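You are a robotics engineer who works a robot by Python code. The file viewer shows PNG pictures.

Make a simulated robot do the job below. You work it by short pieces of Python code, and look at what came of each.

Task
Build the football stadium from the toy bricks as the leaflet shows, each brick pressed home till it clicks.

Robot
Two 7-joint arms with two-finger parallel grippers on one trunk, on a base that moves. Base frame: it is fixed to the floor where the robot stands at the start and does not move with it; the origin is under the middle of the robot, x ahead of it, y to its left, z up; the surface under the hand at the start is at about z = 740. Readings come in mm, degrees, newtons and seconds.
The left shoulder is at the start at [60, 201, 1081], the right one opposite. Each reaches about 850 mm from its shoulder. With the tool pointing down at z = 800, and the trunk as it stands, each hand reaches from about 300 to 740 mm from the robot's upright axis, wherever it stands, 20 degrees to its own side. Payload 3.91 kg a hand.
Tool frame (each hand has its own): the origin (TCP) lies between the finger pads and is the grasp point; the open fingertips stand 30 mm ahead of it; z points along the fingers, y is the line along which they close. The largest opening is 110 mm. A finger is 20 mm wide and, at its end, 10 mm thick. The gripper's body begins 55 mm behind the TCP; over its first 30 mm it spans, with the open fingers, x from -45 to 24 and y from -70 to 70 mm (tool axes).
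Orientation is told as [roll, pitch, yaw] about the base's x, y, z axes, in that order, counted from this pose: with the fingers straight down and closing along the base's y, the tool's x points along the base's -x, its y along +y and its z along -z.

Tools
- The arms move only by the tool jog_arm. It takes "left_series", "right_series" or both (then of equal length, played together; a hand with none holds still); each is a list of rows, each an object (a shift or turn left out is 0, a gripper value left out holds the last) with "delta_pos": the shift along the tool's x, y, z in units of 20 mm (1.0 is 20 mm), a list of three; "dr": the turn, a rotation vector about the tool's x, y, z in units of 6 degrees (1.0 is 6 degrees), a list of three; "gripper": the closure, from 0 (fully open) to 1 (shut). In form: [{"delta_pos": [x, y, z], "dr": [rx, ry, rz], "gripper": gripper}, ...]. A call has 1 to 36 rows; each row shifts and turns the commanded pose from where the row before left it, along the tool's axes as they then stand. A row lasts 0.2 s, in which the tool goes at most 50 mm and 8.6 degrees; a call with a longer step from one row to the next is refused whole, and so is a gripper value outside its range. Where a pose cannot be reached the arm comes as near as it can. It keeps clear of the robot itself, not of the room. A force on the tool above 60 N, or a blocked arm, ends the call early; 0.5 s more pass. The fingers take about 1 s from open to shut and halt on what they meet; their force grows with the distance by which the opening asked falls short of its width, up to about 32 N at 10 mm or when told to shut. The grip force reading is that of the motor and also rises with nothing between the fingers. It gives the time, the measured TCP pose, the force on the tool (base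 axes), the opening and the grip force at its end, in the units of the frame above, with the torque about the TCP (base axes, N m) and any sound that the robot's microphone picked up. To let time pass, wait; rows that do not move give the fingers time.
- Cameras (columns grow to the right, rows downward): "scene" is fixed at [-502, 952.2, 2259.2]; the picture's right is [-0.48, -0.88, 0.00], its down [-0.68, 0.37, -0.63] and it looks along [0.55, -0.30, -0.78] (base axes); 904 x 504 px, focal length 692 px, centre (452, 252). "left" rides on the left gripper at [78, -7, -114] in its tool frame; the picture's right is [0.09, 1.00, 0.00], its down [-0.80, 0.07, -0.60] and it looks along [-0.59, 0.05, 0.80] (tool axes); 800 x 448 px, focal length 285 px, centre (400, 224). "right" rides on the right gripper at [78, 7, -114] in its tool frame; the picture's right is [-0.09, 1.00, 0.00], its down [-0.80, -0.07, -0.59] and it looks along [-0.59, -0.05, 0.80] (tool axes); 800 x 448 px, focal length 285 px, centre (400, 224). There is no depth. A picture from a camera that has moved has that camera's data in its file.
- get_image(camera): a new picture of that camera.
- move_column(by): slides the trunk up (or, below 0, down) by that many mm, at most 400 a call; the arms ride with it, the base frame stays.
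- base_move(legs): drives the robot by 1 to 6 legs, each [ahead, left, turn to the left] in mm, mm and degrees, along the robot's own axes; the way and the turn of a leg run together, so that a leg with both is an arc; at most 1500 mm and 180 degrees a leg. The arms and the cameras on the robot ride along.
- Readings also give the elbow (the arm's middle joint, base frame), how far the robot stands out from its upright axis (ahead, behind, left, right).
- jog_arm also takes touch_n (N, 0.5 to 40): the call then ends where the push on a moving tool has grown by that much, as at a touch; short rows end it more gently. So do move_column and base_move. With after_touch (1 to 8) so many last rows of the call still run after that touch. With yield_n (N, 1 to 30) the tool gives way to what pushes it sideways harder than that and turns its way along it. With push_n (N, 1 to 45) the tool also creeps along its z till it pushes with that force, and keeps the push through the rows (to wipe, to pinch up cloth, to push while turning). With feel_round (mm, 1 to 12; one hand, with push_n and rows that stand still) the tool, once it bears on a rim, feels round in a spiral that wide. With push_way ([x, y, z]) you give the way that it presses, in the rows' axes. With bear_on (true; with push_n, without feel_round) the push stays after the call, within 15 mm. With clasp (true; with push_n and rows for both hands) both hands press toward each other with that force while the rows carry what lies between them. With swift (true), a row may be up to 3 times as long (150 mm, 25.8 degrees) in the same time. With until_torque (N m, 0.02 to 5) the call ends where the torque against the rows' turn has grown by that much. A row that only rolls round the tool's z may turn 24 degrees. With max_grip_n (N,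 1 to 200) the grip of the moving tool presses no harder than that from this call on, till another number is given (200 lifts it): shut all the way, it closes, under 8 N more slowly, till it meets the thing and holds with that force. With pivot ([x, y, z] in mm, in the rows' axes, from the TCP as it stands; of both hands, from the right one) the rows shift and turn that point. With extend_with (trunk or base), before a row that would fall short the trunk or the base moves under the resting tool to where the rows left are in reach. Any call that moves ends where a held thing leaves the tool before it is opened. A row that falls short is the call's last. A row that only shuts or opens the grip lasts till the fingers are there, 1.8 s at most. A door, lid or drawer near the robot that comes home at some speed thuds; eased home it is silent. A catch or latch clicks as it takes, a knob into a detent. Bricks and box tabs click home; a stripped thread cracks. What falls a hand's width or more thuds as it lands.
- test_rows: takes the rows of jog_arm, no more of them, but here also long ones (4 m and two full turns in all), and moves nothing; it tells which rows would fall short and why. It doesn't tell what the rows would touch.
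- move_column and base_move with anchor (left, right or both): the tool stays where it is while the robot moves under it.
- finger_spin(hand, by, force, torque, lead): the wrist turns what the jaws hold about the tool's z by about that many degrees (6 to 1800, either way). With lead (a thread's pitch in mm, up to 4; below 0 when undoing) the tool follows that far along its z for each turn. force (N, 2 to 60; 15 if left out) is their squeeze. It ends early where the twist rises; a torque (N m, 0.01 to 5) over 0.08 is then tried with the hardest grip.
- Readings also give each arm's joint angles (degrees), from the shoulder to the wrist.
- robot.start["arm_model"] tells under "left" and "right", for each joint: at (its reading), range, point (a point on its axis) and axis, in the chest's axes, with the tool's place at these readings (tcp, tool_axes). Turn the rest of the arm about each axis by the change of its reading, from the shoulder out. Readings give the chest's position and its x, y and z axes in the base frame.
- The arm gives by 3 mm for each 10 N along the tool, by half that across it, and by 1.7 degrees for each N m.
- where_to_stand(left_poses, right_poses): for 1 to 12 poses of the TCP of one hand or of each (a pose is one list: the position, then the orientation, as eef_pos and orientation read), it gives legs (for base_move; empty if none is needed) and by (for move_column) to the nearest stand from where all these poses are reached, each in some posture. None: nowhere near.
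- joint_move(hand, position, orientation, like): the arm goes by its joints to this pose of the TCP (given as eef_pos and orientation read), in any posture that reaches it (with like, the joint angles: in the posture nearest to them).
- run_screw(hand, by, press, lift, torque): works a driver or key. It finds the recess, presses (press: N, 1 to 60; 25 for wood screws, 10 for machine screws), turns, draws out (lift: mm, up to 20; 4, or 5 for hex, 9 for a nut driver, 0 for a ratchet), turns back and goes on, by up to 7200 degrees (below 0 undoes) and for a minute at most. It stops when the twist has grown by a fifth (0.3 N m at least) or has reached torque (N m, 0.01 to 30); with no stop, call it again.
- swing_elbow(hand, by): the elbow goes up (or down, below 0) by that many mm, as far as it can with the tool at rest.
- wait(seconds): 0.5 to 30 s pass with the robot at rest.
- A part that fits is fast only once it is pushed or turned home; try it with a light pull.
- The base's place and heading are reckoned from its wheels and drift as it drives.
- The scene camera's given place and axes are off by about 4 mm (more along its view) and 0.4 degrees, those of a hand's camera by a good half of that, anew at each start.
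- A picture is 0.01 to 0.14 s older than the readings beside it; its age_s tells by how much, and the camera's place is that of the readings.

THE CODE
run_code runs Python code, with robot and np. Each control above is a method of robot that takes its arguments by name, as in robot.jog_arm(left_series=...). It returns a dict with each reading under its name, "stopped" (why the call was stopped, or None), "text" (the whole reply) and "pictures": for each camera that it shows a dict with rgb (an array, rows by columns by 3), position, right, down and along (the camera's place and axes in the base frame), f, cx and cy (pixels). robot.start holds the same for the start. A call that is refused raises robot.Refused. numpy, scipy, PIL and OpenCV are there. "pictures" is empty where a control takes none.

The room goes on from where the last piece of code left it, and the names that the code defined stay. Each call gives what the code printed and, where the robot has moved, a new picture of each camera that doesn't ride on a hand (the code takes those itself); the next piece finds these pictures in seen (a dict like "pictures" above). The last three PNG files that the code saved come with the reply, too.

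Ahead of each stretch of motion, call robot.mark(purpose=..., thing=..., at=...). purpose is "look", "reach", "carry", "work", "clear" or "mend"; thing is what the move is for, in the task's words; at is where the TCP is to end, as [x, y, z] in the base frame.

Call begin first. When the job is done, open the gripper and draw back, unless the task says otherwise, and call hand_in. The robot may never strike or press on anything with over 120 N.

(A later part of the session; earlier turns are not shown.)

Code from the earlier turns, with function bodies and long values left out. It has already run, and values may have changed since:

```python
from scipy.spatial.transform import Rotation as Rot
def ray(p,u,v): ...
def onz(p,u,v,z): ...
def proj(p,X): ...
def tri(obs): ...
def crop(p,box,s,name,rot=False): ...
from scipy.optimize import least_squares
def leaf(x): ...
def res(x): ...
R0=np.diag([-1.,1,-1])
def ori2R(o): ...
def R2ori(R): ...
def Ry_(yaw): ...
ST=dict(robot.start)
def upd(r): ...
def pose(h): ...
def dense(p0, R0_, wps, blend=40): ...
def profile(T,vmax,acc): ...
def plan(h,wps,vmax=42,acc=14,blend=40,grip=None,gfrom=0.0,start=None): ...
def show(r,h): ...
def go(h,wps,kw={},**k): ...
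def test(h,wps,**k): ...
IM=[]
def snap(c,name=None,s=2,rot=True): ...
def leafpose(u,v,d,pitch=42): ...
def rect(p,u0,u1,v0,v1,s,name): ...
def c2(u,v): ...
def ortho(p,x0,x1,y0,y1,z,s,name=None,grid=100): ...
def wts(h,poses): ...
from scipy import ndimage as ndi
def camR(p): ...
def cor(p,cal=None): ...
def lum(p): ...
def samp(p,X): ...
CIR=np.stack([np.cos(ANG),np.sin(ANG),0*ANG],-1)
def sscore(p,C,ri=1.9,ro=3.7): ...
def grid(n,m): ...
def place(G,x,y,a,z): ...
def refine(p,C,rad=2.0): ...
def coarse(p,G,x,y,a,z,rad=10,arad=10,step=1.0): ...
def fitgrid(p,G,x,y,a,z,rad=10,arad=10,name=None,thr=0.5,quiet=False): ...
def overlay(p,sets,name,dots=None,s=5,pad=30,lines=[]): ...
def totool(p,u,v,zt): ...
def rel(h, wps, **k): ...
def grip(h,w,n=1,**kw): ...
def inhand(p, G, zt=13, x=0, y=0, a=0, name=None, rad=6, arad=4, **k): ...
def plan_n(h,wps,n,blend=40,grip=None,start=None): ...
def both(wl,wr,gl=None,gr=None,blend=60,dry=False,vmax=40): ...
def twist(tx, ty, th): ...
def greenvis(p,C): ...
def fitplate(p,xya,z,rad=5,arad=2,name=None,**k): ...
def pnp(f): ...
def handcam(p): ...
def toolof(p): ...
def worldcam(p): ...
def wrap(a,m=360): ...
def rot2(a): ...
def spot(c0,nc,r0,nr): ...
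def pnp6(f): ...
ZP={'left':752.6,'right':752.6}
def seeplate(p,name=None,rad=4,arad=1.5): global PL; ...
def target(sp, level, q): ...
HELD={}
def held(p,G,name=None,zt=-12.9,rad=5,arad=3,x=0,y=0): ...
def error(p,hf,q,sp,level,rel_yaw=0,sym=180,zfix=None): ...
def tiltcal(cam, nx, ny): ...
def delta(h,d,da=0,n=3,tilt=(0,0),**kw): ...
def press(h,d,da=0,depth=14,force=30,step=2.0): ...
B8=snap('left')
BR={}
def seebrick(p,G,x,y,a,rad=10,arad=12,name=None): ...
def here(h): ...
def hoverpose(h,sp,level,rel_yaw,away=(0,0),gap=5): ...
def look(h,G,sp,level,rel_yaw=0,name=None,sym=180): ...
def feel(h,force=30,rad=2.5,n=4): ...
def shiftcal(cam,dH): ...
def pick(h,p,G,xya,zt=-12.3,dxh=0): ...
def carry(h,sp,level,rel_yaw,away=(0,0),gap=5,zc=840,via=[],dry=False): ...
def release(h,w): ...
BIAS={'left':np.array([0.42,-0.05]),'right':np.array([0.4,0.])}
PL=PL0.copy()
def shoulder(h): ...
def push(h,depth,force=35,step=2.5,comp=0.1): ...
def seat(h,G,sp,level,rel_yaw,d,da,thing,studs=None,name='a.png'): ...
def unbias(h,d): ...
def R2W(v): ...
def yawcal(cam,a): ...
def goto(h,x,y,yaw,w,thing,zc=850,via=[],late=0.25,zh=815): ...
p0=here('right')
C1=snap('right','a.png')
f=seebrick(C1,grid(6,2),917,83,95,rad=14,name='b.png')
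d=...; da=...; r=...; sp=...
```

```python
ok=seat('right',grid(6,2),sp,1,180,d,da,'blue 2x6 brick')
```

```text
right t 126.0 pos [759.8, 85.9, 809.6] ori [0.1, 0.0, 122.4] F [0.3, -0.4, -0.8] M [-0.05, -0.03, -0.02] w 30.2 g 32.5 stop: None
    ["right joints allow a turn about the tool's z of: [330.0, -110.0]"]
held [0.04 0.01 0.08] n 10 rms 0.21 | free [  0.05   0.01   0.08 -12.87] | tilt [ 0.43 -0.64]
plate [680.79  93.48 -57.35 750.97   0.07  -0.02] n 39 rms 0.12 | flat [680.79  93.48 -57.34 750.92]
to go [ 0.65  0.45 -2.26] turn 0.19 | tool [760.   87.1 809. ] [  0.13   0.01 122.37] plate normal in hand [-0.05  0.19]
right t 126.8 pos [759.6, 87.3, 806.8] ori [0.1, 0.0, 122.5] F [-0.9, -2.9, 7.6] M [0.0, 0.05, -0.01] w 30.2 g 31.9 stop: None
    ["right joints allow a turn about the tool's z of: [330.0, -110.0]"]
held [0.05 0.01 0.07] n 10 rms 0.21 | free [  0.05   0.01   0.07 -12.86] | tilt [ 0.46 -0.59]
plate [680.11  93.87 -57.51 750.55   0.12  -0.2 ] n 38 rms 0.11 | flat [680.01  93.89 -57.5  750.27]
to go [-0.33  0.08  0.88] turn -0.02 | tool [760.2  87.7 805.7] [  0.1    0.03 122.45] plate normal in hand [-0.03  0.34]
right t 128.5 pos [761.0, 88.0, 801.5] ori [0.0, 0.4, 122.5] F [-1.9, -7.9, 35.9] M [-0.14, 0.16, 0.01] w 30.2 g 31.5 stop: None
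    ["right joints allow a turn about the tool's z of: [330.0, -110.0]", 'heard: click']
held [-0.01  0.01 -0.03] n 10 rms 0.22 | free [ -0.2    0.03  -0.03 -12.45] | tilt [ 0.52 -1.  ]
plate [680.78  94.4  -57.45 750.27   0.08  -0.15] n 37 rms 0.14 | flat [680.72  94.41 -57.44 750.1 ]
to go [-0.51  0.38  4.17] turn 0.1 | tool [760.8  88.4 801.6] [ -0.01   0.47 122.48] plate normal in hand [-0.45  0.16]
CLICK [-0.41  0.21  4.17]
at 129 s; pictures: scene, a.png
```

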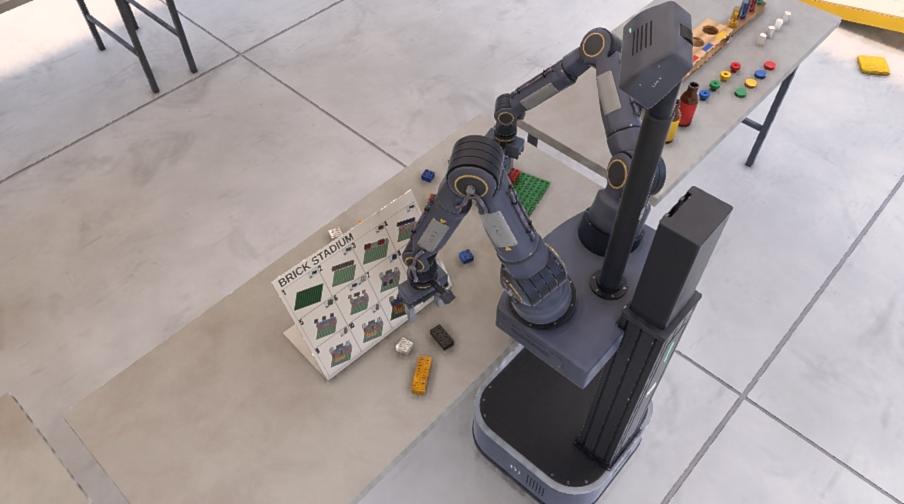

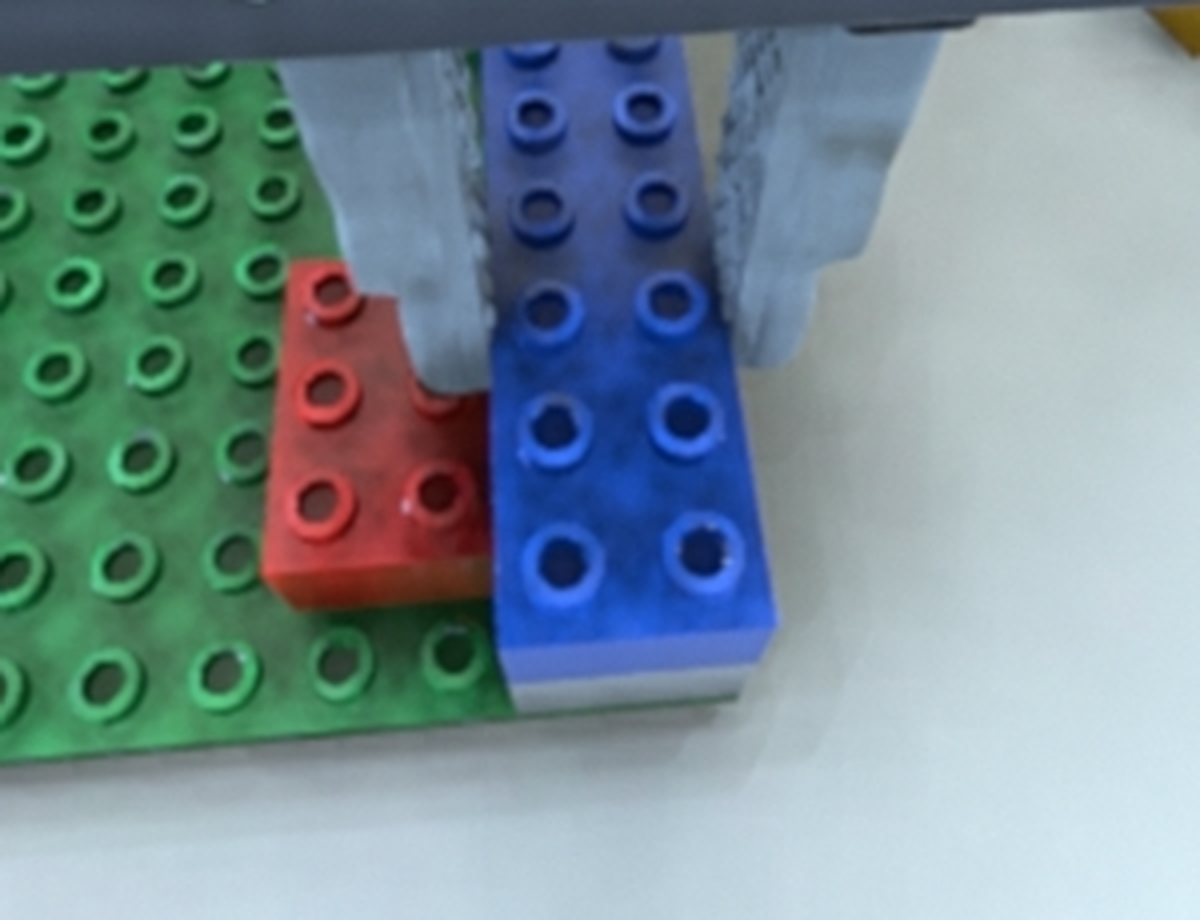

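```python
robot.mark(purpose='clear',thing='blue 2x6 brick',at=[760.,88.,855.])
r=release('right',52)
x,y,a=888,183,36
C1=goto('right',x,y,a,52,'grey 2x2 brick',zc=855); f=seebrick(C1,grid(2,2),x,y,a,rad=7,name='b.png')
```

```text
right t 129.4 pos [757.5, 89.0, 805.6] ori [0.2, 0.1, 122.6] F [-0.2, -0.2, 0.2] M [0.0, 0.0, -0.02] w 52.4 g 0.1 stop: None
    ["right joints allow a turn about the tool's z of: [330.0, -110.0]"]
right t 133.0 pos [891.2, 181.7, 814.5] ori [0.0, 0.0, 35.9] F [-0.2, 0.0, 0.3] M [-0.01, 0.0, 0.01] w 52.4 g 0.0 stop: None
    ["right joints allow a turn about the tool's z of: [190.0, -180.0]"]
fit [889.44 181.33  36.65] z 764.2 n 4 / 4 rms 0.15 sc 0.84 | free [889.92 181.62  36.72 762.95] 0.12
at 133 s; pictures: scene, a.png, b.png
```

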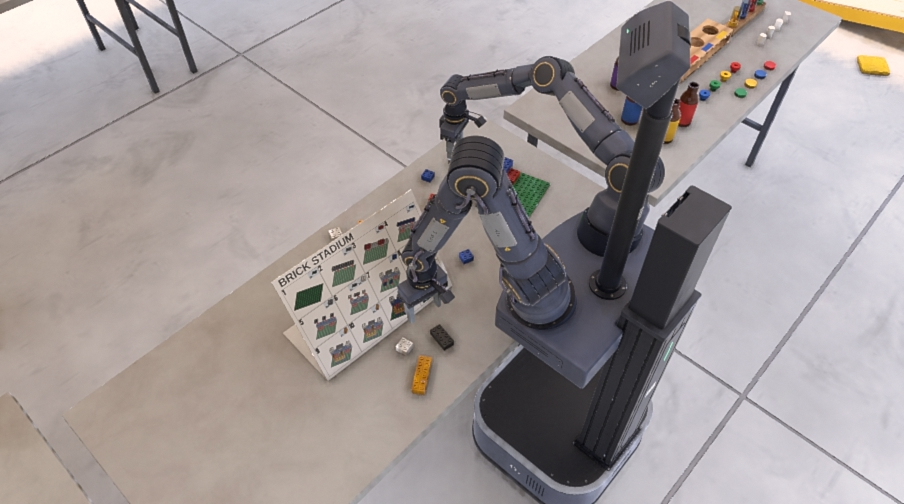

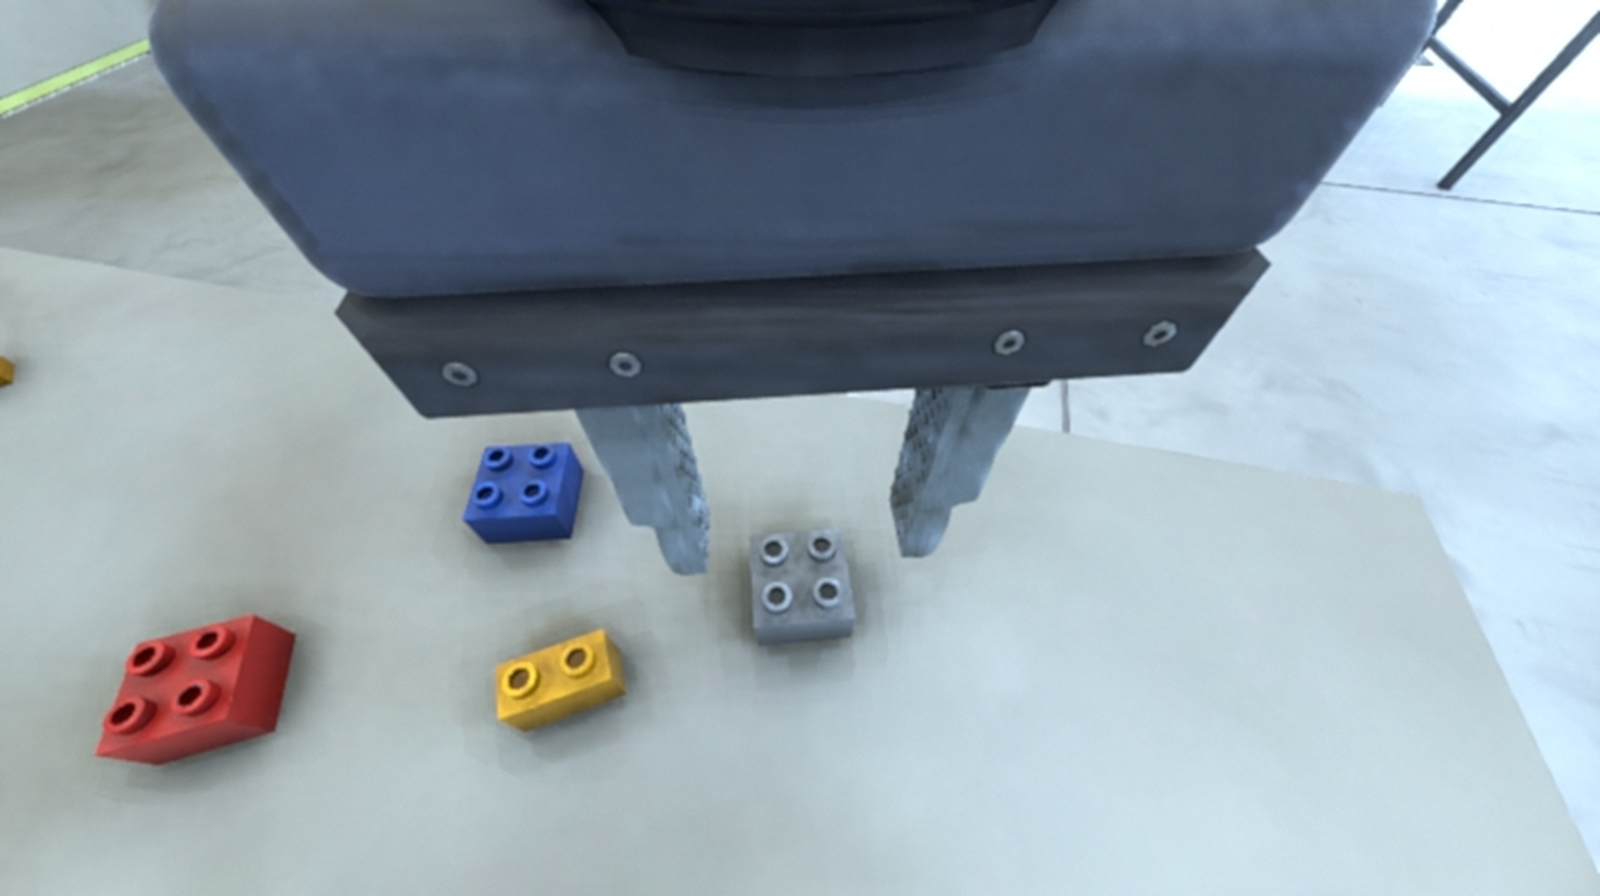

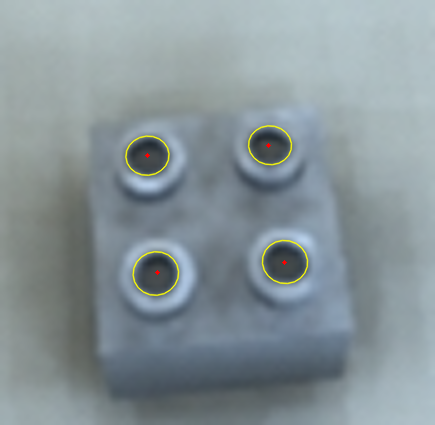

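```python
BR['b2']=seebrick(C1,grid(2,2),868,289,36,rad=6)['xya']; BR['y3']=seebrick(C1,grid(2,1),826,228,-38,rad=6)['xya']
def pick(h,p,G,xya,zt=-12.3,dxh=0):
    f=seebrick(p,G,*xya,rad=3,arad=3); tp,tR=toolof(p)
    k=1.0 if len(f['G'])>5 else 0.4 if len(f['G'])>3 else 0.
    if abs(f['free'][3]-f['z'])>2.5: k=0
    x,y,a,z=k*f['free']+(1-k)*np.r_[f['xya'],f['z']]
    zg=z-zt; x,y=np.array([x,y])-rot2(a)@[dxh,0]
    rows,_=plan(h,[([x,y,zg+min(20,(tp[2]-zg)*0.5)],Ry_(a)),([x,y,zg],Ry_(a))],vmax=16,acc=8,blend=12,start=(tp,tR))
    rows.append({'gripper':1.0})
    r=upd(robot.jog_arm(**{h+'_series':rows})); show(r,h)
    q=snap(h); return held(q,G,zt=zt,x=dxh)
G22=grid(2,2)
hf=pick('right',C1,G22,f['xya'])
if 28<ST['right_width']<33:
    sp=spot(10,2,0,2)
    robot.mark(purpose='carry',thing='grey 2x2 brick',at=[777.,61.,821.])
    r=carry('right',sp,2,90,gap=6,zc=860)
    d,da=look('right',G22,sp,2,90,name='a.png'); d=unbias('right',d)
```

```text
fit [868.01 287.33  35.15] z 764.2 n 4 / 4 rms 0.1 sc 0.8 | free [868.08 287.57  35.15 763.91] 0.09
fit [826.12 227.18 -38.02] z 764.2 n 2 / 2 rms 0.04 sc 0.8 | free [826.12 227.47 -37.97 763.64] 0.0
fit [889.44 181.33  36.67] z 764.2 n 4 / 4 rms 0.15 sc 0.85 | free [889.91 181.61  36.75 762.99] 0.12
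right t 135.5 pos [888.9, 180.4, 775.4] ori [0.3, -0.4, 36.5] F [0.4, 0.6, 0.1] M [0.0, 0.03, 0.03] w 30.6 g 32.1 stop: None
    ["right joints allow a turn about the tool's z of: [190.0, -170.0]"]
held [ 0.48 -0.12  0.02] n 4 rms 0.19 | free [ -0.41  -0.05   0.02 -10.79] | tilt [ 0.22 -1.1 ]
right t 138.1 pos [777.9, 62.1, 830.1] ori [-0.4, 0.4, 32.5] F [0.8, 0.1, -0.9] M [0.01, -0.02, 0.03] w 30.6 g 32.4 stop: None
    ["right joints allow a turn about the tool's z of: [240.0, -190.0]"]
held [-0.46 -0.    0.01] n 4 rms 0.22 | free [-0.99  0.05 -0.03 -9.89] | tilt [ 0.44 -2.5 ]
plate [676.54  96.44 -57.47 751.    -0.08   0.11] n 22 rms 0.14 | flat [676.54  96.44 -57.47 750.96]
to go [-3.25  1.39 -7.4 ] turn 0.03 | tool [777.8  62.9 830.2] [-0.39  0.4  32.52] plate normal in hand [-0.27 -0.38]
at 138 s; pictures: scene, a.png
```

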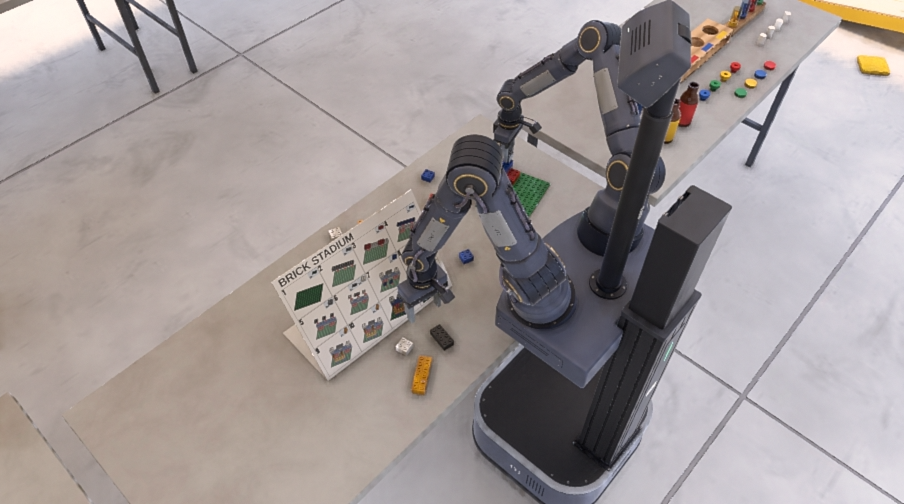

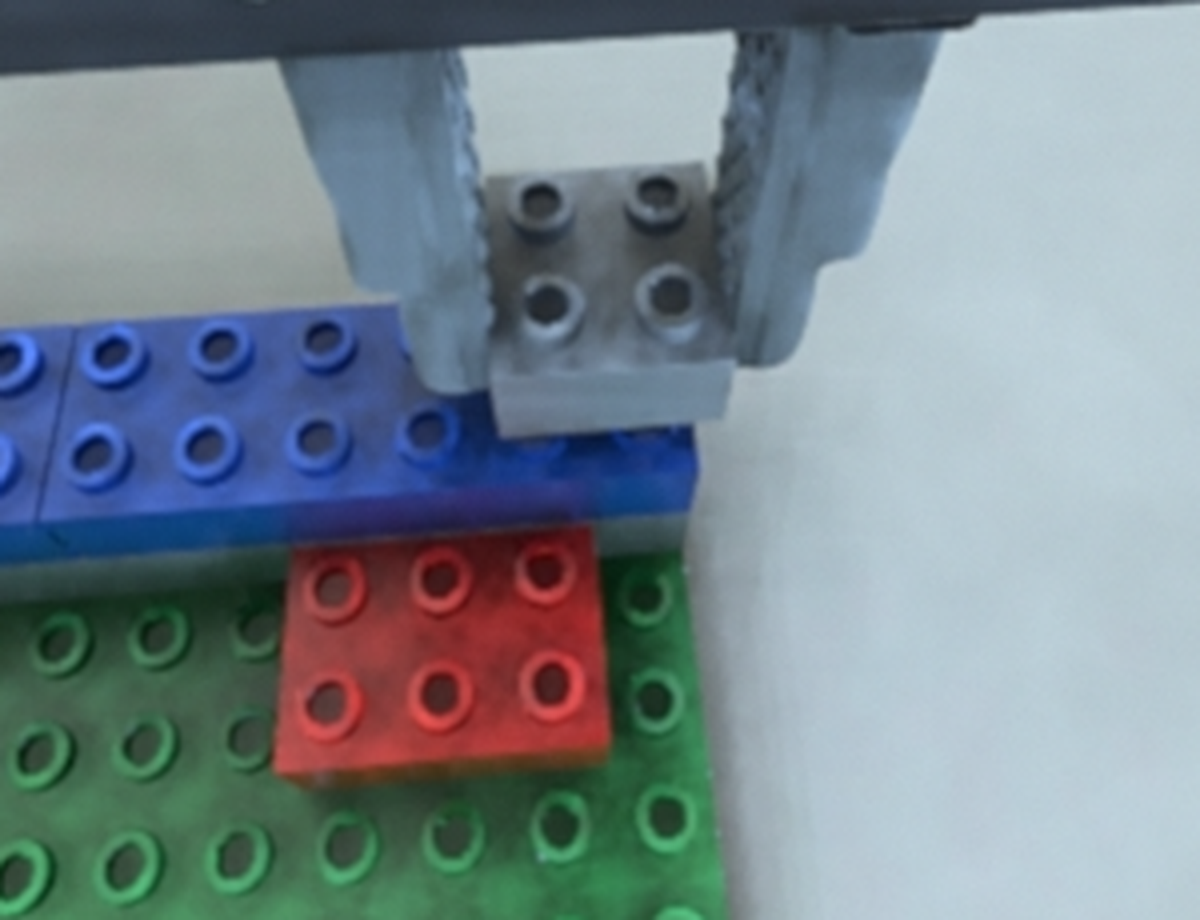

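```python
BUILT=[(0,4,0,2,0),(4,4,0,2,0),(8,4,0,2,0),(1,3,2,2,0),(8,3,2,2,0),(0,6,0,2,1),(6,6,0,2,1)]
def topstuds():
    Hh=np.zeros((12,10))
    for c0,nc,r0,nr,l in BUILT: Hh[c0:c0+nc,r0:r0+nr]=np.maximum(Hh[c0:c0+nc,r0:r0+nr],l+1)
    return np.array([[(c-5.5)*16,(4.5-r)*16,19.2*Hh[c,r]] for c in range(12) for r in range(10)])
def hitbox(o,X,lo,hi):
    d=X-o; d[np.abs(d)<1e-9]=1e-9; t0=(np.array(lo)-o)/d; t1=(np.array(hi)-o)/d
    a=np.minimum(t0,t1).max(-1); b=np.maximum(t0,t1).min(-1); return (a<b)&(a<0.995)&(b>0)
def PR(q): return Rot.from_rotvec([q[4],q[5],0],degrees=True).as_matrix()@Rot.from_euler('z',q[2],degrees=True).as_matrix()
def P2W(M,q): return M@PR(q).T+[q[0],q[1],q[3]]
def visible(p,w,M,q,holding):
    h=p['cam']; ring=(M[:,None,:]+4.6*CIR[::4]); o=(w['position']-[q[0],q[1],q[3]])@PR(q); hid=np.zeros(ring.shape[:2],bool)
    for c0,nc,r0,nr,l in BUILT: hid|=hitbox(o,ring,[(c0-6)*16,(5-r0-nr)*16,19.2*l-4.5],[(c0+nc-6)*16,(5-r0)*16,19.2*l+15.5])
    W=P2W(ring,q); tp,tR=toolof(p); Hh=(W-tp)@(tR@R0); oh=handcam(p)['position']; wd=p.get('w',31)/2
    for s in(1,-1):
        for z0,th in((-32,13),(-12,25)):
            ys=sorted([s*(wd-1),s*(wd+th)]); hid|=hitbox(oh,Hh,[-13,ys[0],z0],[13,ys[1],60])
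    hid|=hitbox(oh,Hh,[-30,-75,52],[45,75,110])
    if holding is not None:
        b=holding['b']; e=np.abs(holding['G0']).max(0)+9; hid|=hitbox(oh,Hh,[b[0]-e[0],b[1]-e[1],b[3]-24],[b[0]+e[0],b[1]+e[1],b[3]])
    uv=proj(w,W); ins=((uv[...,0]>3)&(uv[...,0]<797)&(uv[...,1]>3)&(uv[...,1]<445)).all(1)
    return ins&~hid.any(1)
def seemodel(p,holding=None,name=None,rad=6):
    global PL
    w=worldcam(p); M=topstuds(); q=np.r_[PL,ZP[p['cam']],0,0]; M0=M[visible(p,w,M,q,holding)]
    best=(-9,)
    for da in(-1,0,1):
        X=P2W(M0,q+[0,0,da,0,0,0]); o=np.arange(-rad,rad+.1,1.0); O=np.stack(np.meshgrid(o,o,[0.],indexing='ij'),-1).reshape(-1,3)
        s=sscore(w,X[None]+O[:,None]).clip(0,None).mean(1); k=s.argmax()
        if s[k]>best[0]: best=(s[k],O[k],da)
    q[:2]+=best[1][:2]; q[2]+=best[2]
    for it in range(2):
        M0=M[visible(p,w,M,q,holding)]; C,sc=refine(w,P2W(M0,q)); uv=proj(w,C); ok=sc>0.55*np.percentile(sc,85)
        for jt in range(2):
            o=least_squares(lambda z:np.r_[(proj(w,P2W(M0[ok],z))-uv[ok]).ravel(),z[4:]*0.6],q,loss='soft_l1',f_scale=0.3); q=o.x
            e=np.linalg.norm(proj(w,P2W(M0,q))-uv,axis=1); ok&=e<max(0.8,3*np.median(e[ok]))
    print('model',q.round(2),'n',ok.sum(),'/',len(M0),'rms',np.sqrt(np.mean(e[ok]**2)/2).round(2))
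    if name: overlay(w,[P2W(M0,q)],name,uv[ok])
    PL=q[:3].copy(); return q,dict(M=M0,uv=uv,ok=ok,e=e,w=w)
_snap=snap
def snap(c,name=None,s=2,rot=True):
    p=_snap(c,name,s,rot)
    if c!='scene': p['w']=ST[c+'_width']
    return p
def look(h,G,sp,level,rel_yaw=0,name=None,sym=180):
    p=snap(h); old=HELD[h]; zs=old.get('zs',[old['free'][3]]); b=old.get('b',old['free'])
    hf=held(p,G,zt=b[3],x=b[0],y=b[1],rad=2,arad=2)
    if len(G)<=4 and 'zfix' in old: z=old['zfix']; hf['zfix']=z
    elif len(G)<=4: zs=zs+[hf['free'][3]]; z=float(np.mean(zs))
    else: z=hf['free'][3]
    f2=fitgrid(handcam(p),G,*hf['free'][:3],z,rad=0,quiet=True) if len(G)<=4 else None
    hf['b']=np.r_[f2['xya'],z] if f2 else hf['free'].copy(); hf['zs']=zs; hf['G0']=G
    q,info=seemodel(p,hf)
    d,da=error(p,{'free':hf['b']},q,sp,level,rel_yaw,sym)
    if name: crop(p,(250,30,550,260),4,name,True)
    return d,da
def unbias(h,d): return d
d,da=look('right',G22,sp,2,90); q,info=seemodel(IM[-1],HELD['right'],'b.png')
res=proj(info['w'],P2W(info['M'],q))-info['uv']
for z in np.unique(info['M'][:,2]): m=info['ok']&(info['M'][:,2]==z); print(z,m.sum(),res[m].mean(0).round(2))
```

```text
held [-1.    0.06 -0.02] n 4 rms 0.2 | free [ -0.89   0.05  -0.01 -10.07] | tilt [ 0.36 -2.56]
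model [676.5   96.48 -57.46 750.72  -0.15   0.36] n 52 / 53 rms 0.18
to go [-3.15  1.46 -7.98] turn 0.04 | tool [777.8  62.9 830.2] [-0.39  0.4  32.52] plate normal in hand [-0.02 -0.46]
model [676.5   96.48 -57.46 750.72  -0.15   0.36] n 52 / 53 rms 0.18
0.0 23 [-0.01 -0.08]
19.2 12 [-0.15  0.12]
38.4 17 [0.1  0.03]
at 138 s; pictures: b.png
```

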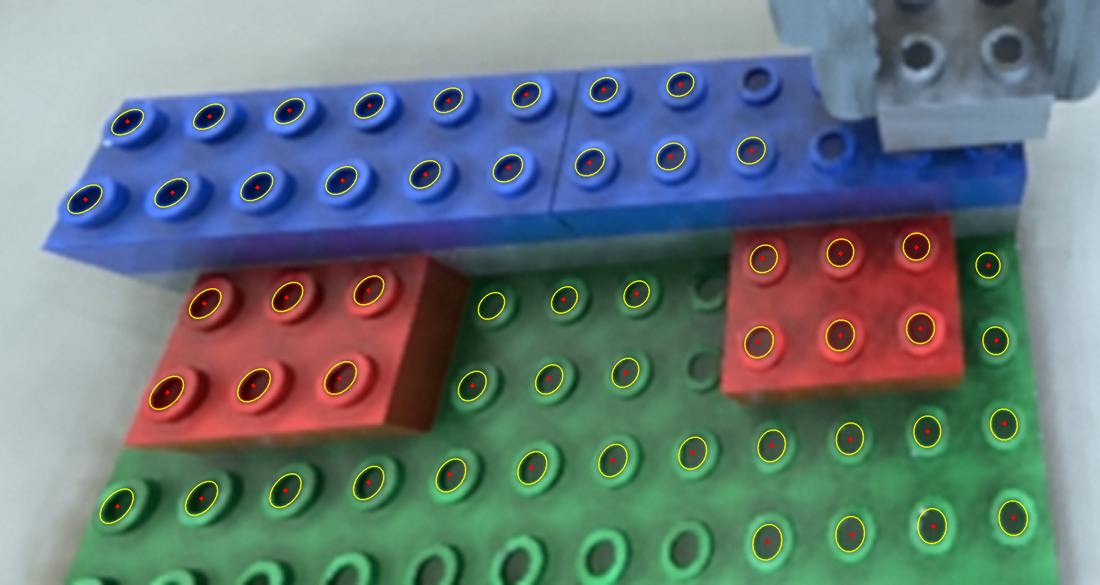

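```python
def release(h,w):
    F=ST[h+'_contact_force'][2]; up=float(np.clip(F/2.25,0,22)); p,Rm=pose(h); rad=p[:2]-shoulder(h); rad/=np.linalg.norm(rad)
    v=Rm.T@np.r_[rad*0.1*up,up]
    r=upd(robot.jog_arm(**{h+'_series':[{'delta_pos':[float(t) for t in v/20]},{'gripper':float(1-w/110)}]})); show(r,h); return r
ok=seat('right',G22,sp,2,90,d,da,'grey 2x2 brick')
```

```text
right t 139.0 pos [773.9, 64.2, 825.5] ori [-0.4, 0.4, 32.5] F [-0.9, -0.4, 0.5] M [0.0, 0.01, 0.0] w 30.6 g 32.3 stop: None
    ["right joints allow a turn about the tool's z of: [240.0, -190.0]"]
held [-0.93  0.05  0.08] n 4 rms 0.19 | free [ -0.89   0.05   0.08 -10.05] | tilt [ 0.44 -2.47]
model [676.44  96.56 -57.44 750.78  -0.22   0.3 ] n 53 / 55 rms 0.2
to go [ 0.34 -0.01 -1.57] turn -0.11 | tool [774.2  64.5 824.1] [-0.44  0.36 32.59] plate normal in hand [ 0.01 -0.42]
right t 139.8 pos [774.9, 65.1, 824.3] ori [-0.4, 0.5, 32.5] F [-0.2, -1.2, 12.2] M [-0.03, 0.19, 0.0] w 30.6 g 32.3 stop: None
    ["right joints allow a turn about the tool's z of: [240.0, -190.0]"]
held [-0.93  0.04 -0.05] n 4 rms 0.21 | free [-0.95  0.04 -0.05 -9.97] | tilt [ 0.3  -2.65]
model [676.36  96.84 -57.49 751.49  -0.19   0.4 ] n 53 / 55 rms 0.24
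to go [-0.35 -0.06 -1.12] turn 0.06 | tool [774.9  64.8 824.1] [-0.35  0.53 32.52] plate normal in hand [-0.1  -0.41]
right t 140.7 pos [774.9, 65.2, 824.2] ori [-0.4, 0.5, 32.5] F [-0.2, -3.2, 22.8] M [-0.06, 0.34, 0.04] w 30.6 g 31.9 stop: None
    ["right joints allow a turn about the tool's z of: [240.0, -190.0]"]
right t 141.4 pos [774.9, 65.2, 824.1] ori [-0.5, 0.4, 32.5] F [-1.7, -4.8, 32.7] M [-0.07, 0.32, 0.01] w 30.3 g 32.0 stop: None
    ["right joints allow a turn about the tool's z of: [240.0, -190.0]"]
held [-0.89 -0.   -0.19] n 4 rms 0.24 | free [-0.95  0.   -0.2  -9.91] | tilt [ 1.07 -3.09]
model [676.8   97.08 -57.45 750.87  -0.13   0.33] n 54 / 54 rms 0.22
to go [-0.43 -0.03 -1.1 ] turn 0.26 | tool [775.2  65.1 823.6] [-0.51  0.41 32.52] plate normal in hand [-0.06 -0.57]
NO CLICK [-0.43 -0.03 -1.1 ]
at 141 s; pictures: scene, a.png
```

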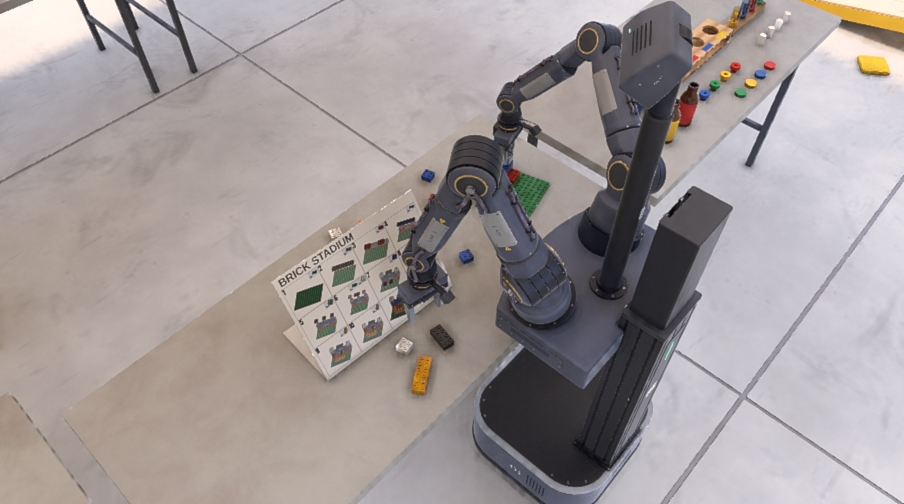

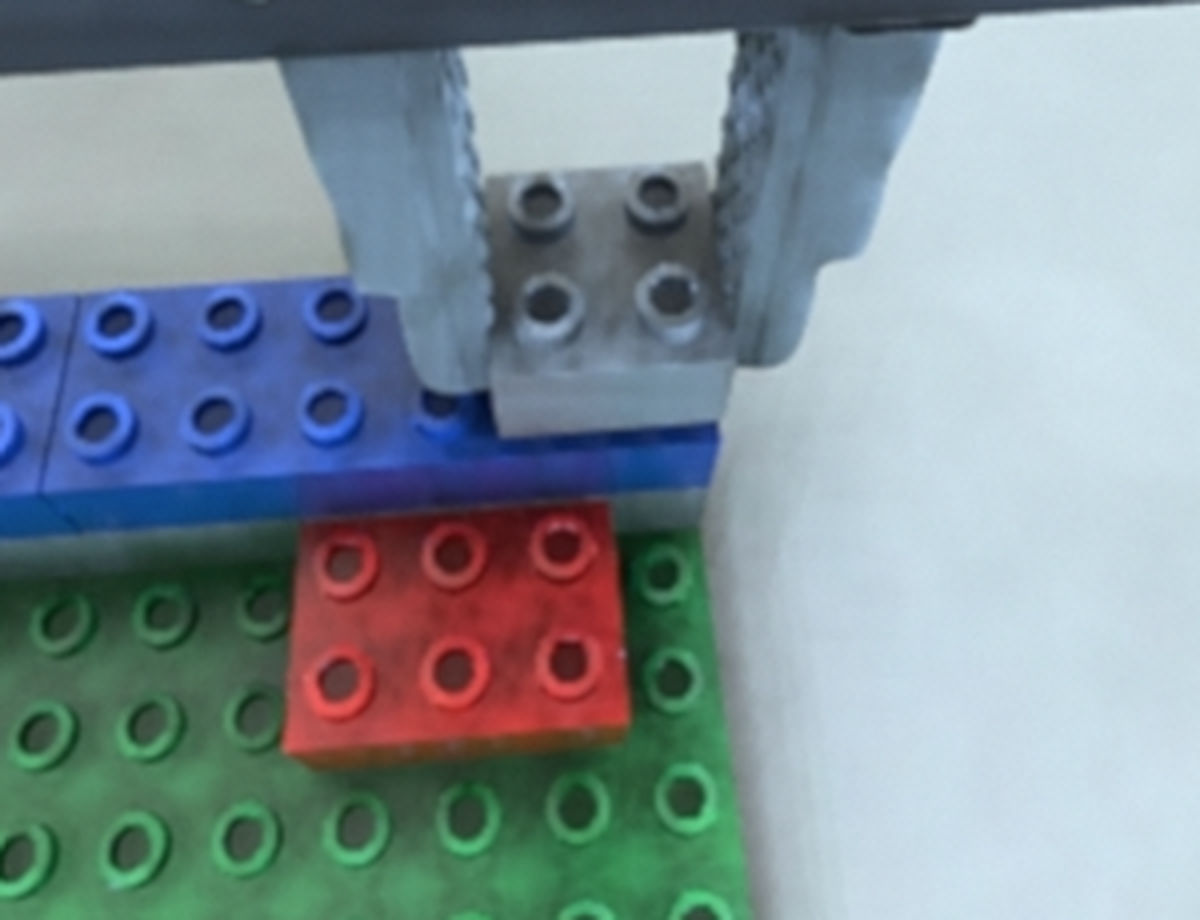

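```python
p=IM[-1]; hf=HELD['right']
print('pnp',pnp6(hf))
for z in(-10.2,-11.2,-12):
    f2=fitgrid(handcam(p),G22,*hf['free'][:3],z,rad=0,quiet=True); q,_=seemodel(p,hf); error(p,{'free':np.r_[f2['xya'],z]},q,sp,2,90)
def boxlines(b,n,m):
    e=np.array([n*8-0.1,m*8-0.1]); c=np.array([[-1,-1],[1,-1],[1,1],[-1,1],[-1,-1]])*e
    top=place(c,b[0],b[1],b[2],b[3]-4.5); bot=place(c,b[0],b[1],b[2],b[3]-23.7)
    return [top,np.array([top[0],bot[0],bot[3],top[3]])]
hc=handcam(p)
for z,nm in((-10.2,'a.png'),(-11.5,'b.png')):
    f2=fitgrid(hc,G22,*hf['free'][:3],z,rad=0,quiet=True); b=np.r_[f2['xya'],z]
    overlay(hc,[place(G22,*b)],nm,f2['uv'],s=10,pad=32,lines=boxlines(b,2,2))
```

```text
pnp (array([ -0.00036137,  -0.10265758,   0.12339367, -11.51232481,   1.06589057,  -3.09413961]), np.float64(0.06069918907876869))
model [676.8   97.08 -57.45 750.87  -0.13   0.33] n 54 / 54 rms 0.22
to go [-0.52 -0.08 -0.88] turn 0.21 | tool [775.2  65.1 823.6] [-0.51  0.41 32.52] plate normal in hand [-0.06 -0.57]
model [676.8   97.08 -57.45 750.87  -0.13   0.33] n 54 / 54 rms 0.22
to go [-1.06 -0.34  0.13] turn 0.09 | tool [775.2  65.1 823.6] [-0.51  0.41 32.52] plate normal in hand [-0.06 -0.57]
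model [676.8   97.08 -57.45 750.87  -0.13   0.33] n 54 / 54 rms 0.22
to go [-1.46 -0.54  0.93] turn 0.11 | tool [775.2  65.1 823.6] [-0.51  0.41 32.52] plate normal in hand [-0.06 -0.57]
at 141 s; pictures: a.png, b.png
```

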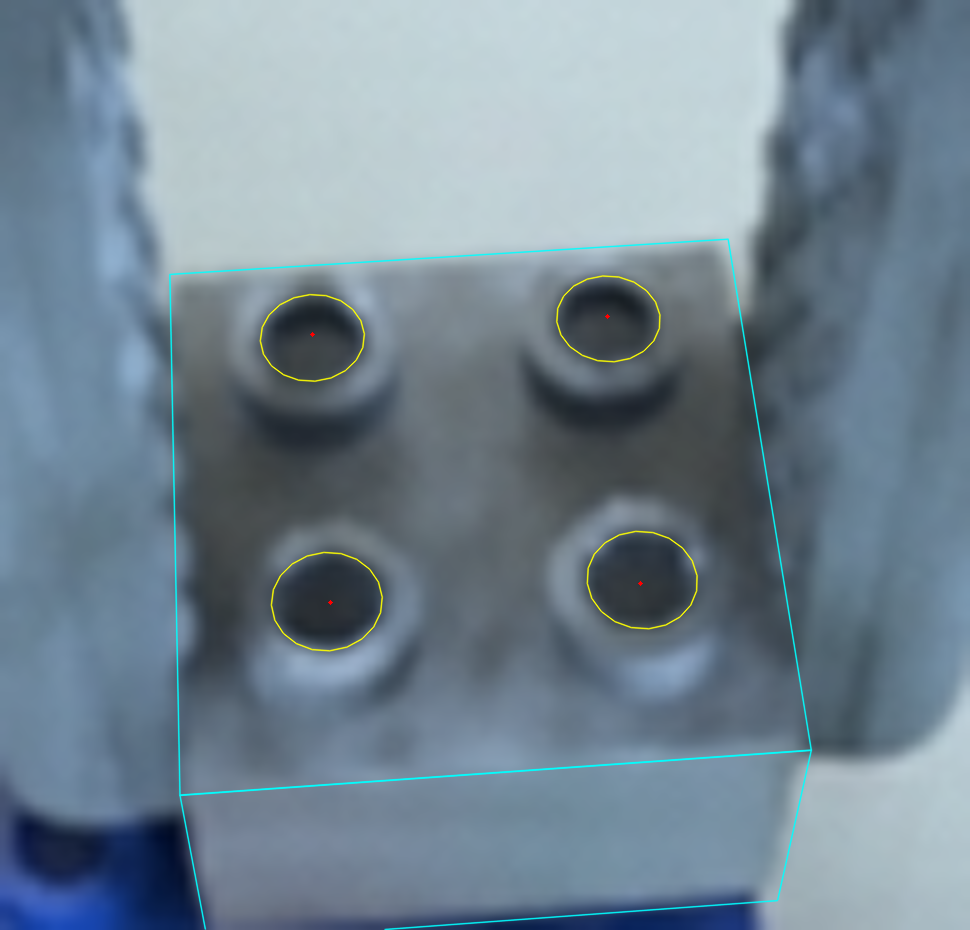

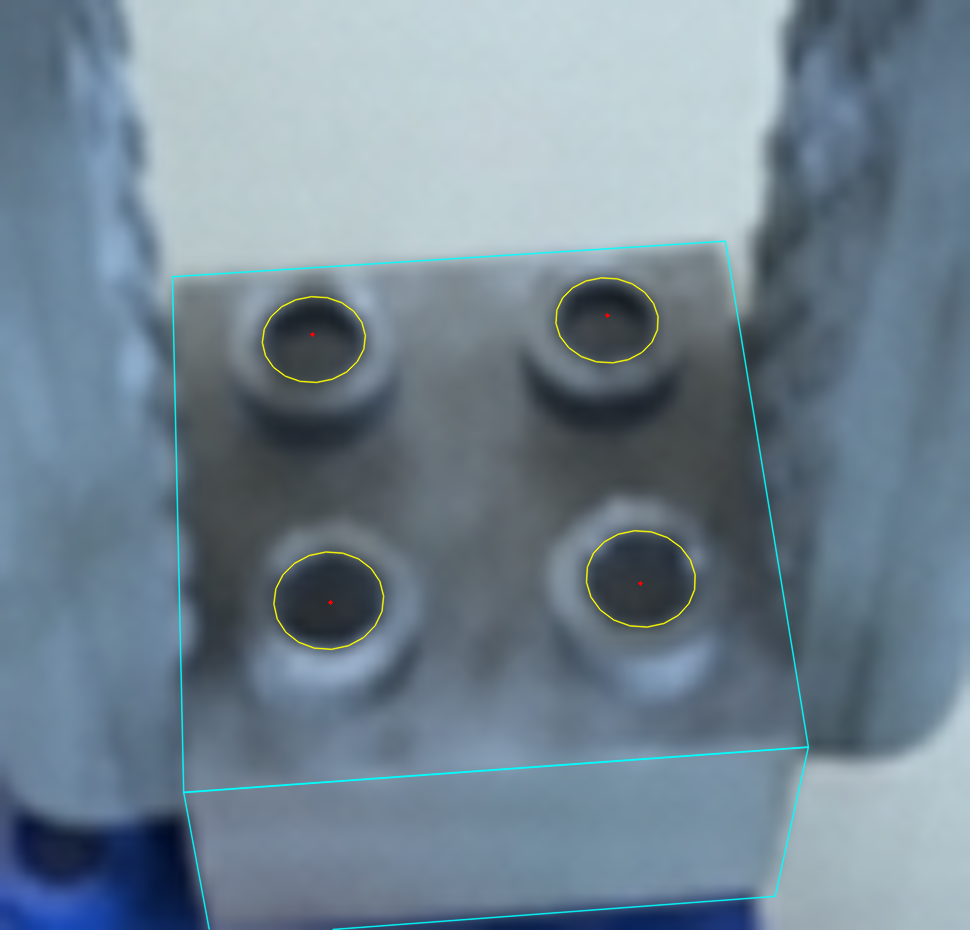

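```python
refine0=refine
A32=np.arange(32)*2*np.pi/32; D32=np.stack([np.cos(A32),np.sin(A32),0*A32],-1); RR=np.arange(1.2,4.5,0.1)
def lin(p):
    raw=p.get('raw',p)
    if 'lin' not in raw:
        g=raw['rgb'].astype(float); g=g.max(2)*0.5+g.mean(2)*0.5; raw['lin']=ndi.spline_filter(ndi.gaussian_filter(g,0.4),3)
    return raw['lin']
def edgefit(p,c):
    c=c.copy()
    for it in range(2):
        uv=proj(p,c+D32[:,None,:]*RR[None,:,None])-0.5
        I=ndi.map_coordinates(lin(p),[uv[...,1],uv[...,0]],order=3,prefilter=False,mode='nearest')
        g=ndi.gaussian_filter1d(I,1.5,axis=1,order=1,mode='nearest'); gw=g*np.exp(-((RR-2.8)/1.6)**2*0.5)
        k=gw[:,5:-6].argmax(1)+5; i=np.arange(32)
        for _ in range(3): k=np.clip(k+np.sign(g[i,k+1]-g[i,k-1]).astype(int)*(np.maximum(g[i,k+1],g[i,k-1])>g[i,k]),3,len(RR)-4)
        a,b,d=g[i,k-1],g[i,k],g[i,k+1]; r=RR[k]+0.1*np.clip(0.5*(a-d)/np.minimum(a-2*b+d,-1e-6),-1,1)
        w0=np.clip(b/(np.median(b)+1e-6),0,1); A=np.c_[D32[:,:2],np.ones(32)]; w=w0.copy()
        for _ in range(4):
            s=np.linalg.lstsq(A*w[:,None],r*w,rcond=None)[0]; w=w0/np.sqrt(1+((r-A@s)/0.15)**2)
        c[:2]+=np.clip(s[:2],-0.6,0.6)
    return c
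def refine(p,C,rad=2.0):
    C,sc=refine0(p,C,rad); return np.array([edgefit(p,c) if s>0.15 else c for c,s in zip(C,sc)]),sc
for pp in IM[-5:]:
    f=fitgrid(handcam(pp),G22,0,0,0,-11,rad=2,arad=2,quiet=True); print(f['free'].round(2),pnp6(f)[0].round(2))
overlay(handcam(p),[place(G22,*f['free'])],'a.png',f['uv'],s=10,pad=32,lines=boxlines(f['free'],2,2))
# seated 2x4: whole brick against its middle four studs
for pp in (B8,):
    for G in (grid(4,2),G22):
        f=fitgrid(handcam(pp),G,-1,0,0,-13,rad=2,arad=2,quiet=True); print(len(G),f['free'].round(2),pnp6(f)[0].round(2),round(f['rms'],2))
d,da=look('right',G22,sp,2,90)
```

```text
[  0.32  -0.03   0.22 -12.28] [  0.56  -0.05   0.16 -12.67  -0.27  -0.65]
[  0.27  -0.02   0.22 -12.19] [  0.52  -0.04   0.16 -12.6   -0.29  -0.69]
[  0.31  -0.03   0.27 -12.25] [  0.56  -0.05   0.24 -12.68  -0.18  -0.73]
[  0.33  -0.02   0.23 -12.28] [  0.72  -0.06   0.18 -12.94  -0.27  -1.15]
[  0.48  -0.08   0.17 -12.51] [  0.72  -0.11   0.29 -12.9    0.39  -0.72]
8 [ -0.67  -0.02  -0.07 -13.66] [ -0.36   0.01  -0.11 -14.2   -0.18  -0.54] 0.17
4 [ -0.58  -0.03  -0.04 -13.75] [ -0.08   0.01   0.06 -14.57   0.56  -1.5 ] 0.16
held [-1.02  0.04  0.16] n 4 rms 0.31 | free [  0.55  -0.09   0.17 -12.6 ] | tilt [ 0.57 -0.88]
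model [676.89  97.06 -57.44 750.26   0.19   0.09] n 55 / 55 rms 0.13
to go [-0.59 -0.33 -1.05] turn -0.1 | tool [775.2  65.1 823.6] [-0.51  0.41 32.52] plate normal in hand [-0.43 -0.72]
at 141 s; pictures: a.png
```

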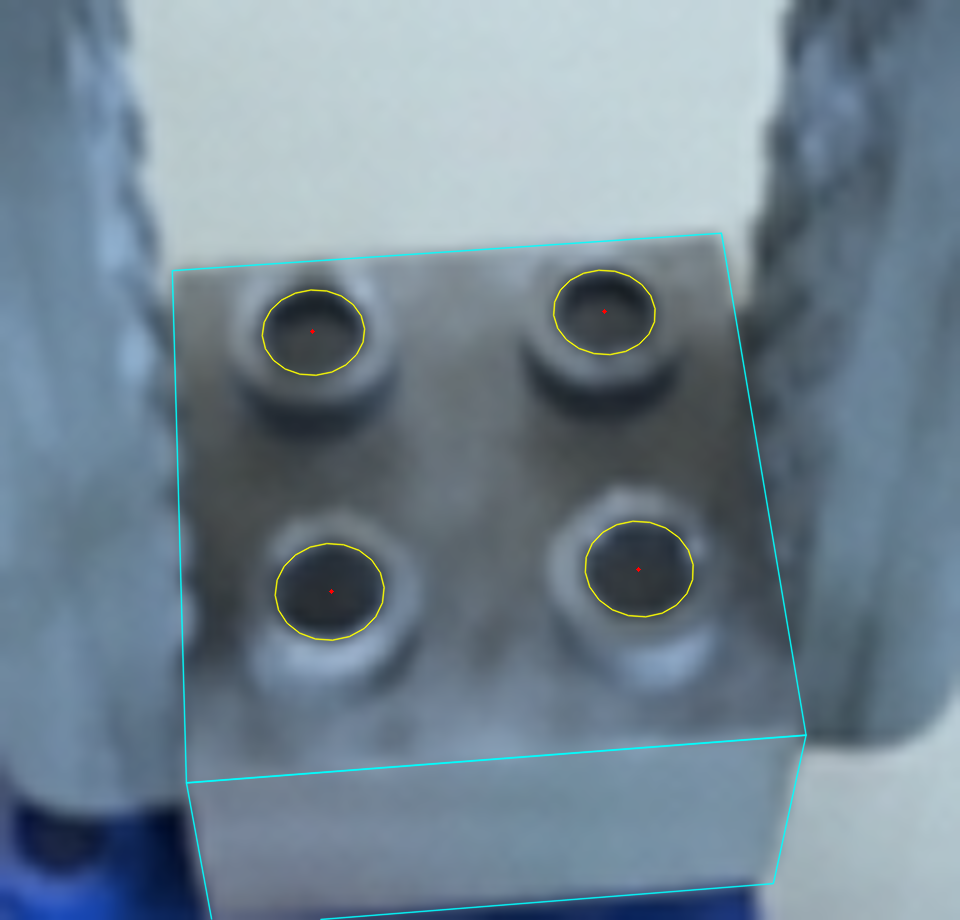

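```python
def findim(cam,pos):
    c=[p for p in IM if p['cam']==cam and np.abs(p['tool'][0]-pos).max()<0.06]; return c[-1]
cases=[('left',[700.1,179.1,785.0],grid(4,2),spot(0,4,0,2),0,0,0,[682,90,-56.6],30),
('left',[737.1,123.8,787.8],grid(4,2),spot(4,4,0,2),0,0,1,[681.5,90,-56.6],30),
('left',[736.4,127.6,783.1],grid(4,2),spot(4,4,0,2),0,0,1,[682,92.6,-57.2],30),
('left',[770.4,75.1,783.7],grid(4,2),spot(8,4,0,2),0,0,2,[683.6,92.4,-57.2],30),
('left',[680.0,157.2,784.6],grid(2,3),spot(1,3,2,2),0,90,3,[683,91,-57.4],47),
('right',[738.8,65.6,780.9],grid(2,3),spot(8,3,2,2),0,90,4,[679.8,94.4,-57.3],47),
('right',[707.0,172.6,802.3],grid(6,2),spot(0,6,0,2),1,180,5,[680.5,95,-57.4],30),
('right',[761.0,88.0,801.5],grid(6,2),spot(6,6,0,2),1,180,6,[680.7,94.4,-57.4],30)]
B0=list(BUILT); PL0=PL.copy()
for cam,pos,G,s_,lv_,ry,k,pl,wd in cases:
    pp=findim(cam,pos); pp['w']=wd; BUILT[:]=B0[:k]; PL=np.array(pl,float)
    f=fitgrid(handcam(pp),G,-1,0,0,-12,rad=4,arad=2,quiet=True); f['b']=f['free']; f['G0']=G
    q,_=seemodel(pp,f); dd,_=error(pp,f,q,s_,lv_,ry); print('   hand frame',(rot2(-R2ori(pp['tool'][1])[2])@dd[:2]).round(2),dd[2].round(2),f['free'].round(2))
BUILT[:]=B0; PL=PL0
```

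```text
model [681.29  89.7  -56.63 752.08  -0.28   0.06] n 26 / 26 rms 0.07
to go [-0.06 -0.03  4.18] turn 0.03 | tool [699.9 177.7 784.8] [  0.19   0.13 -56.59] plate normal in hand [-0.33  0.4 ]
   hand frame [-0.   -0.06] 4.18 [ -0.67  -0.02  -0.07 -13.66]
model [680.93  89.8  -56.63 752.21  -0.19   0.03] n 49 / 49 rms 0.09
to go [-2.11  1.43 -0.15] turn -0.23 | tool [737.3 122.5 787.1] [ -0.06   0.08 -56.47] plate normal in hand [-0.23  0.07]
   hand frame [-2.35 -0.97] -0.15 [ -1.32  -0.03   0.07 -11.23]
model [681.98  92.92 -57.25 752.25  -0.09   0.16] n 50 / 50 rms 0.1
to go [ 0.03 -0.11  4.35] turn -0.18 | tool [736.5 126.5 782.7] [ -0.     0.21 -57.18] plate normal in hand [-0.19  0.18]
   hand frame [ 0.11 -0.03] 4.35 [ -1.24   0.     0.11 -11.32]
model [683.65  92.34 -57.27 752.32  -0.2    0.13] n 50 / 50 rms 0.09
to go [ 0.03 -0.14  4.15] turn 0.05 | tool [771.3  74.6 783.9] [ -0.08  -0.06 -57.36] plate normal in hand [-0.04  0.13]
   hand frame [ 0.13 -0.05] 4.15 [  1.48  -0.02   0.04 -12.17]
model [682.96  91.   -57.42 752.39   0.03  -0.31] n 53 / 53 rms 0.09
to go [-0.1  -0.05  4.44] turn -0.03 | tool [681.1 156.5 785.1] [-0.34 -0.53 32.63] plate normal in hand [ 0.26 -0.2 ]
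   hand frame [-0.11  0.01] 4.44 [ -1.97  -0.02  -0.03 -13.42]
model [679.84  94.35 -57.26 750.21   0.3    0.02] n 52 / 52 rms 0.09
to go [-0.29 -0.11  4.94] turn 0.21 | tool [738.   65.3 780.9] [-0.22 -0.27 32.61] plate normal in hand [ 0.12 -0.48]
   hand frame [-0.31  0.06] 4.94 [ -1.01  -0.03  -0.09 -12.07]
model [680.55  95.08 -57.34 750.86  -0.14   0.15] n 48 / 49 rms 0.1
to go [-0.05 -0.06  4.47] turn 0.02 | tool [707.1 172.4 802.2] [ -0.05   0.09 122.48] plate normal in hand [-0.05 -0.25]
   hand frame [-0.02  0.07] 4.47 [ -2.68  -0.01   0.17 -13.22]
model [680.73  94.42 -57.39 749.77  -0.07   0.13] n 35 / 35 rms 0.09
to go [-0.26  0.2   4.39] turn 0.05 | tool [760.8  88.4 801.6] [ -0.01   0.47 122.48] plate normal in hand [-0.47 -0.16]
   hand frame [0.31 0.12] 4.39 [  0.2    0.01   0.08 -13.54]
at 141 s; pictures: none, as the robot has not moved
```

```python
def unload(h,extra=0):
    F=ST[h+'_contact_force'][2]; up=float(np.clip(F/2.4,0,22)); p,Rm=pose(h); rad=p[:2]-shoulder(h); rad/=np.linalg.norm(rad)
    v=Rm.T@np.r_[rad*0.1*up*0.6,up+extra]
    r=upd(robot.jog_arm(**{h+'_series':[{'delta_pos':[float(t) for t in v/40]}]*2})); show(r,h); return r
HELD['right']['zfix']=-11.7; HELD['right']['b'][3]=-11.7
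ZP={'left':752.3,'right':750.3}; ZB={'left':764.8,'right':763.2}
robot.mark(purpose='mend',thing='grey 2x2 brick',at=[774.,64.,820.])
r=unload('right',2.0)
d,da=look('right',G22,sp,2,90)
```

```text
right t 142.3 pos [773.4, 66.1, 826.5] ori [-0.4, 0.4, 32.5] F [0.2, 0.2, 0.1] M [0.0, -0.03, -0.04] w 30.3 g 32.2 stop: None
    ["right joints allow a turn about the tool's z of: [240.0, -190.0]"]
held [ 0.03 -0.02  0.09] n 4 rms 0.12 | free [  0.52  -0.07   0.1  -12.52] | tilt [ 0.51 -0.52]
model [677.04  97.5  -57.45 750.57   0.17   0.11] n 54 / 57 rms 0.13
to go [ 0.49 -1.21 -2.13] turn -0.07 | tool [773.6  65.9 826.2] [-0.38  0.36 32.53] plate normal in hand [-0.35 -0.59]
at 142 s; pictures: scene
```

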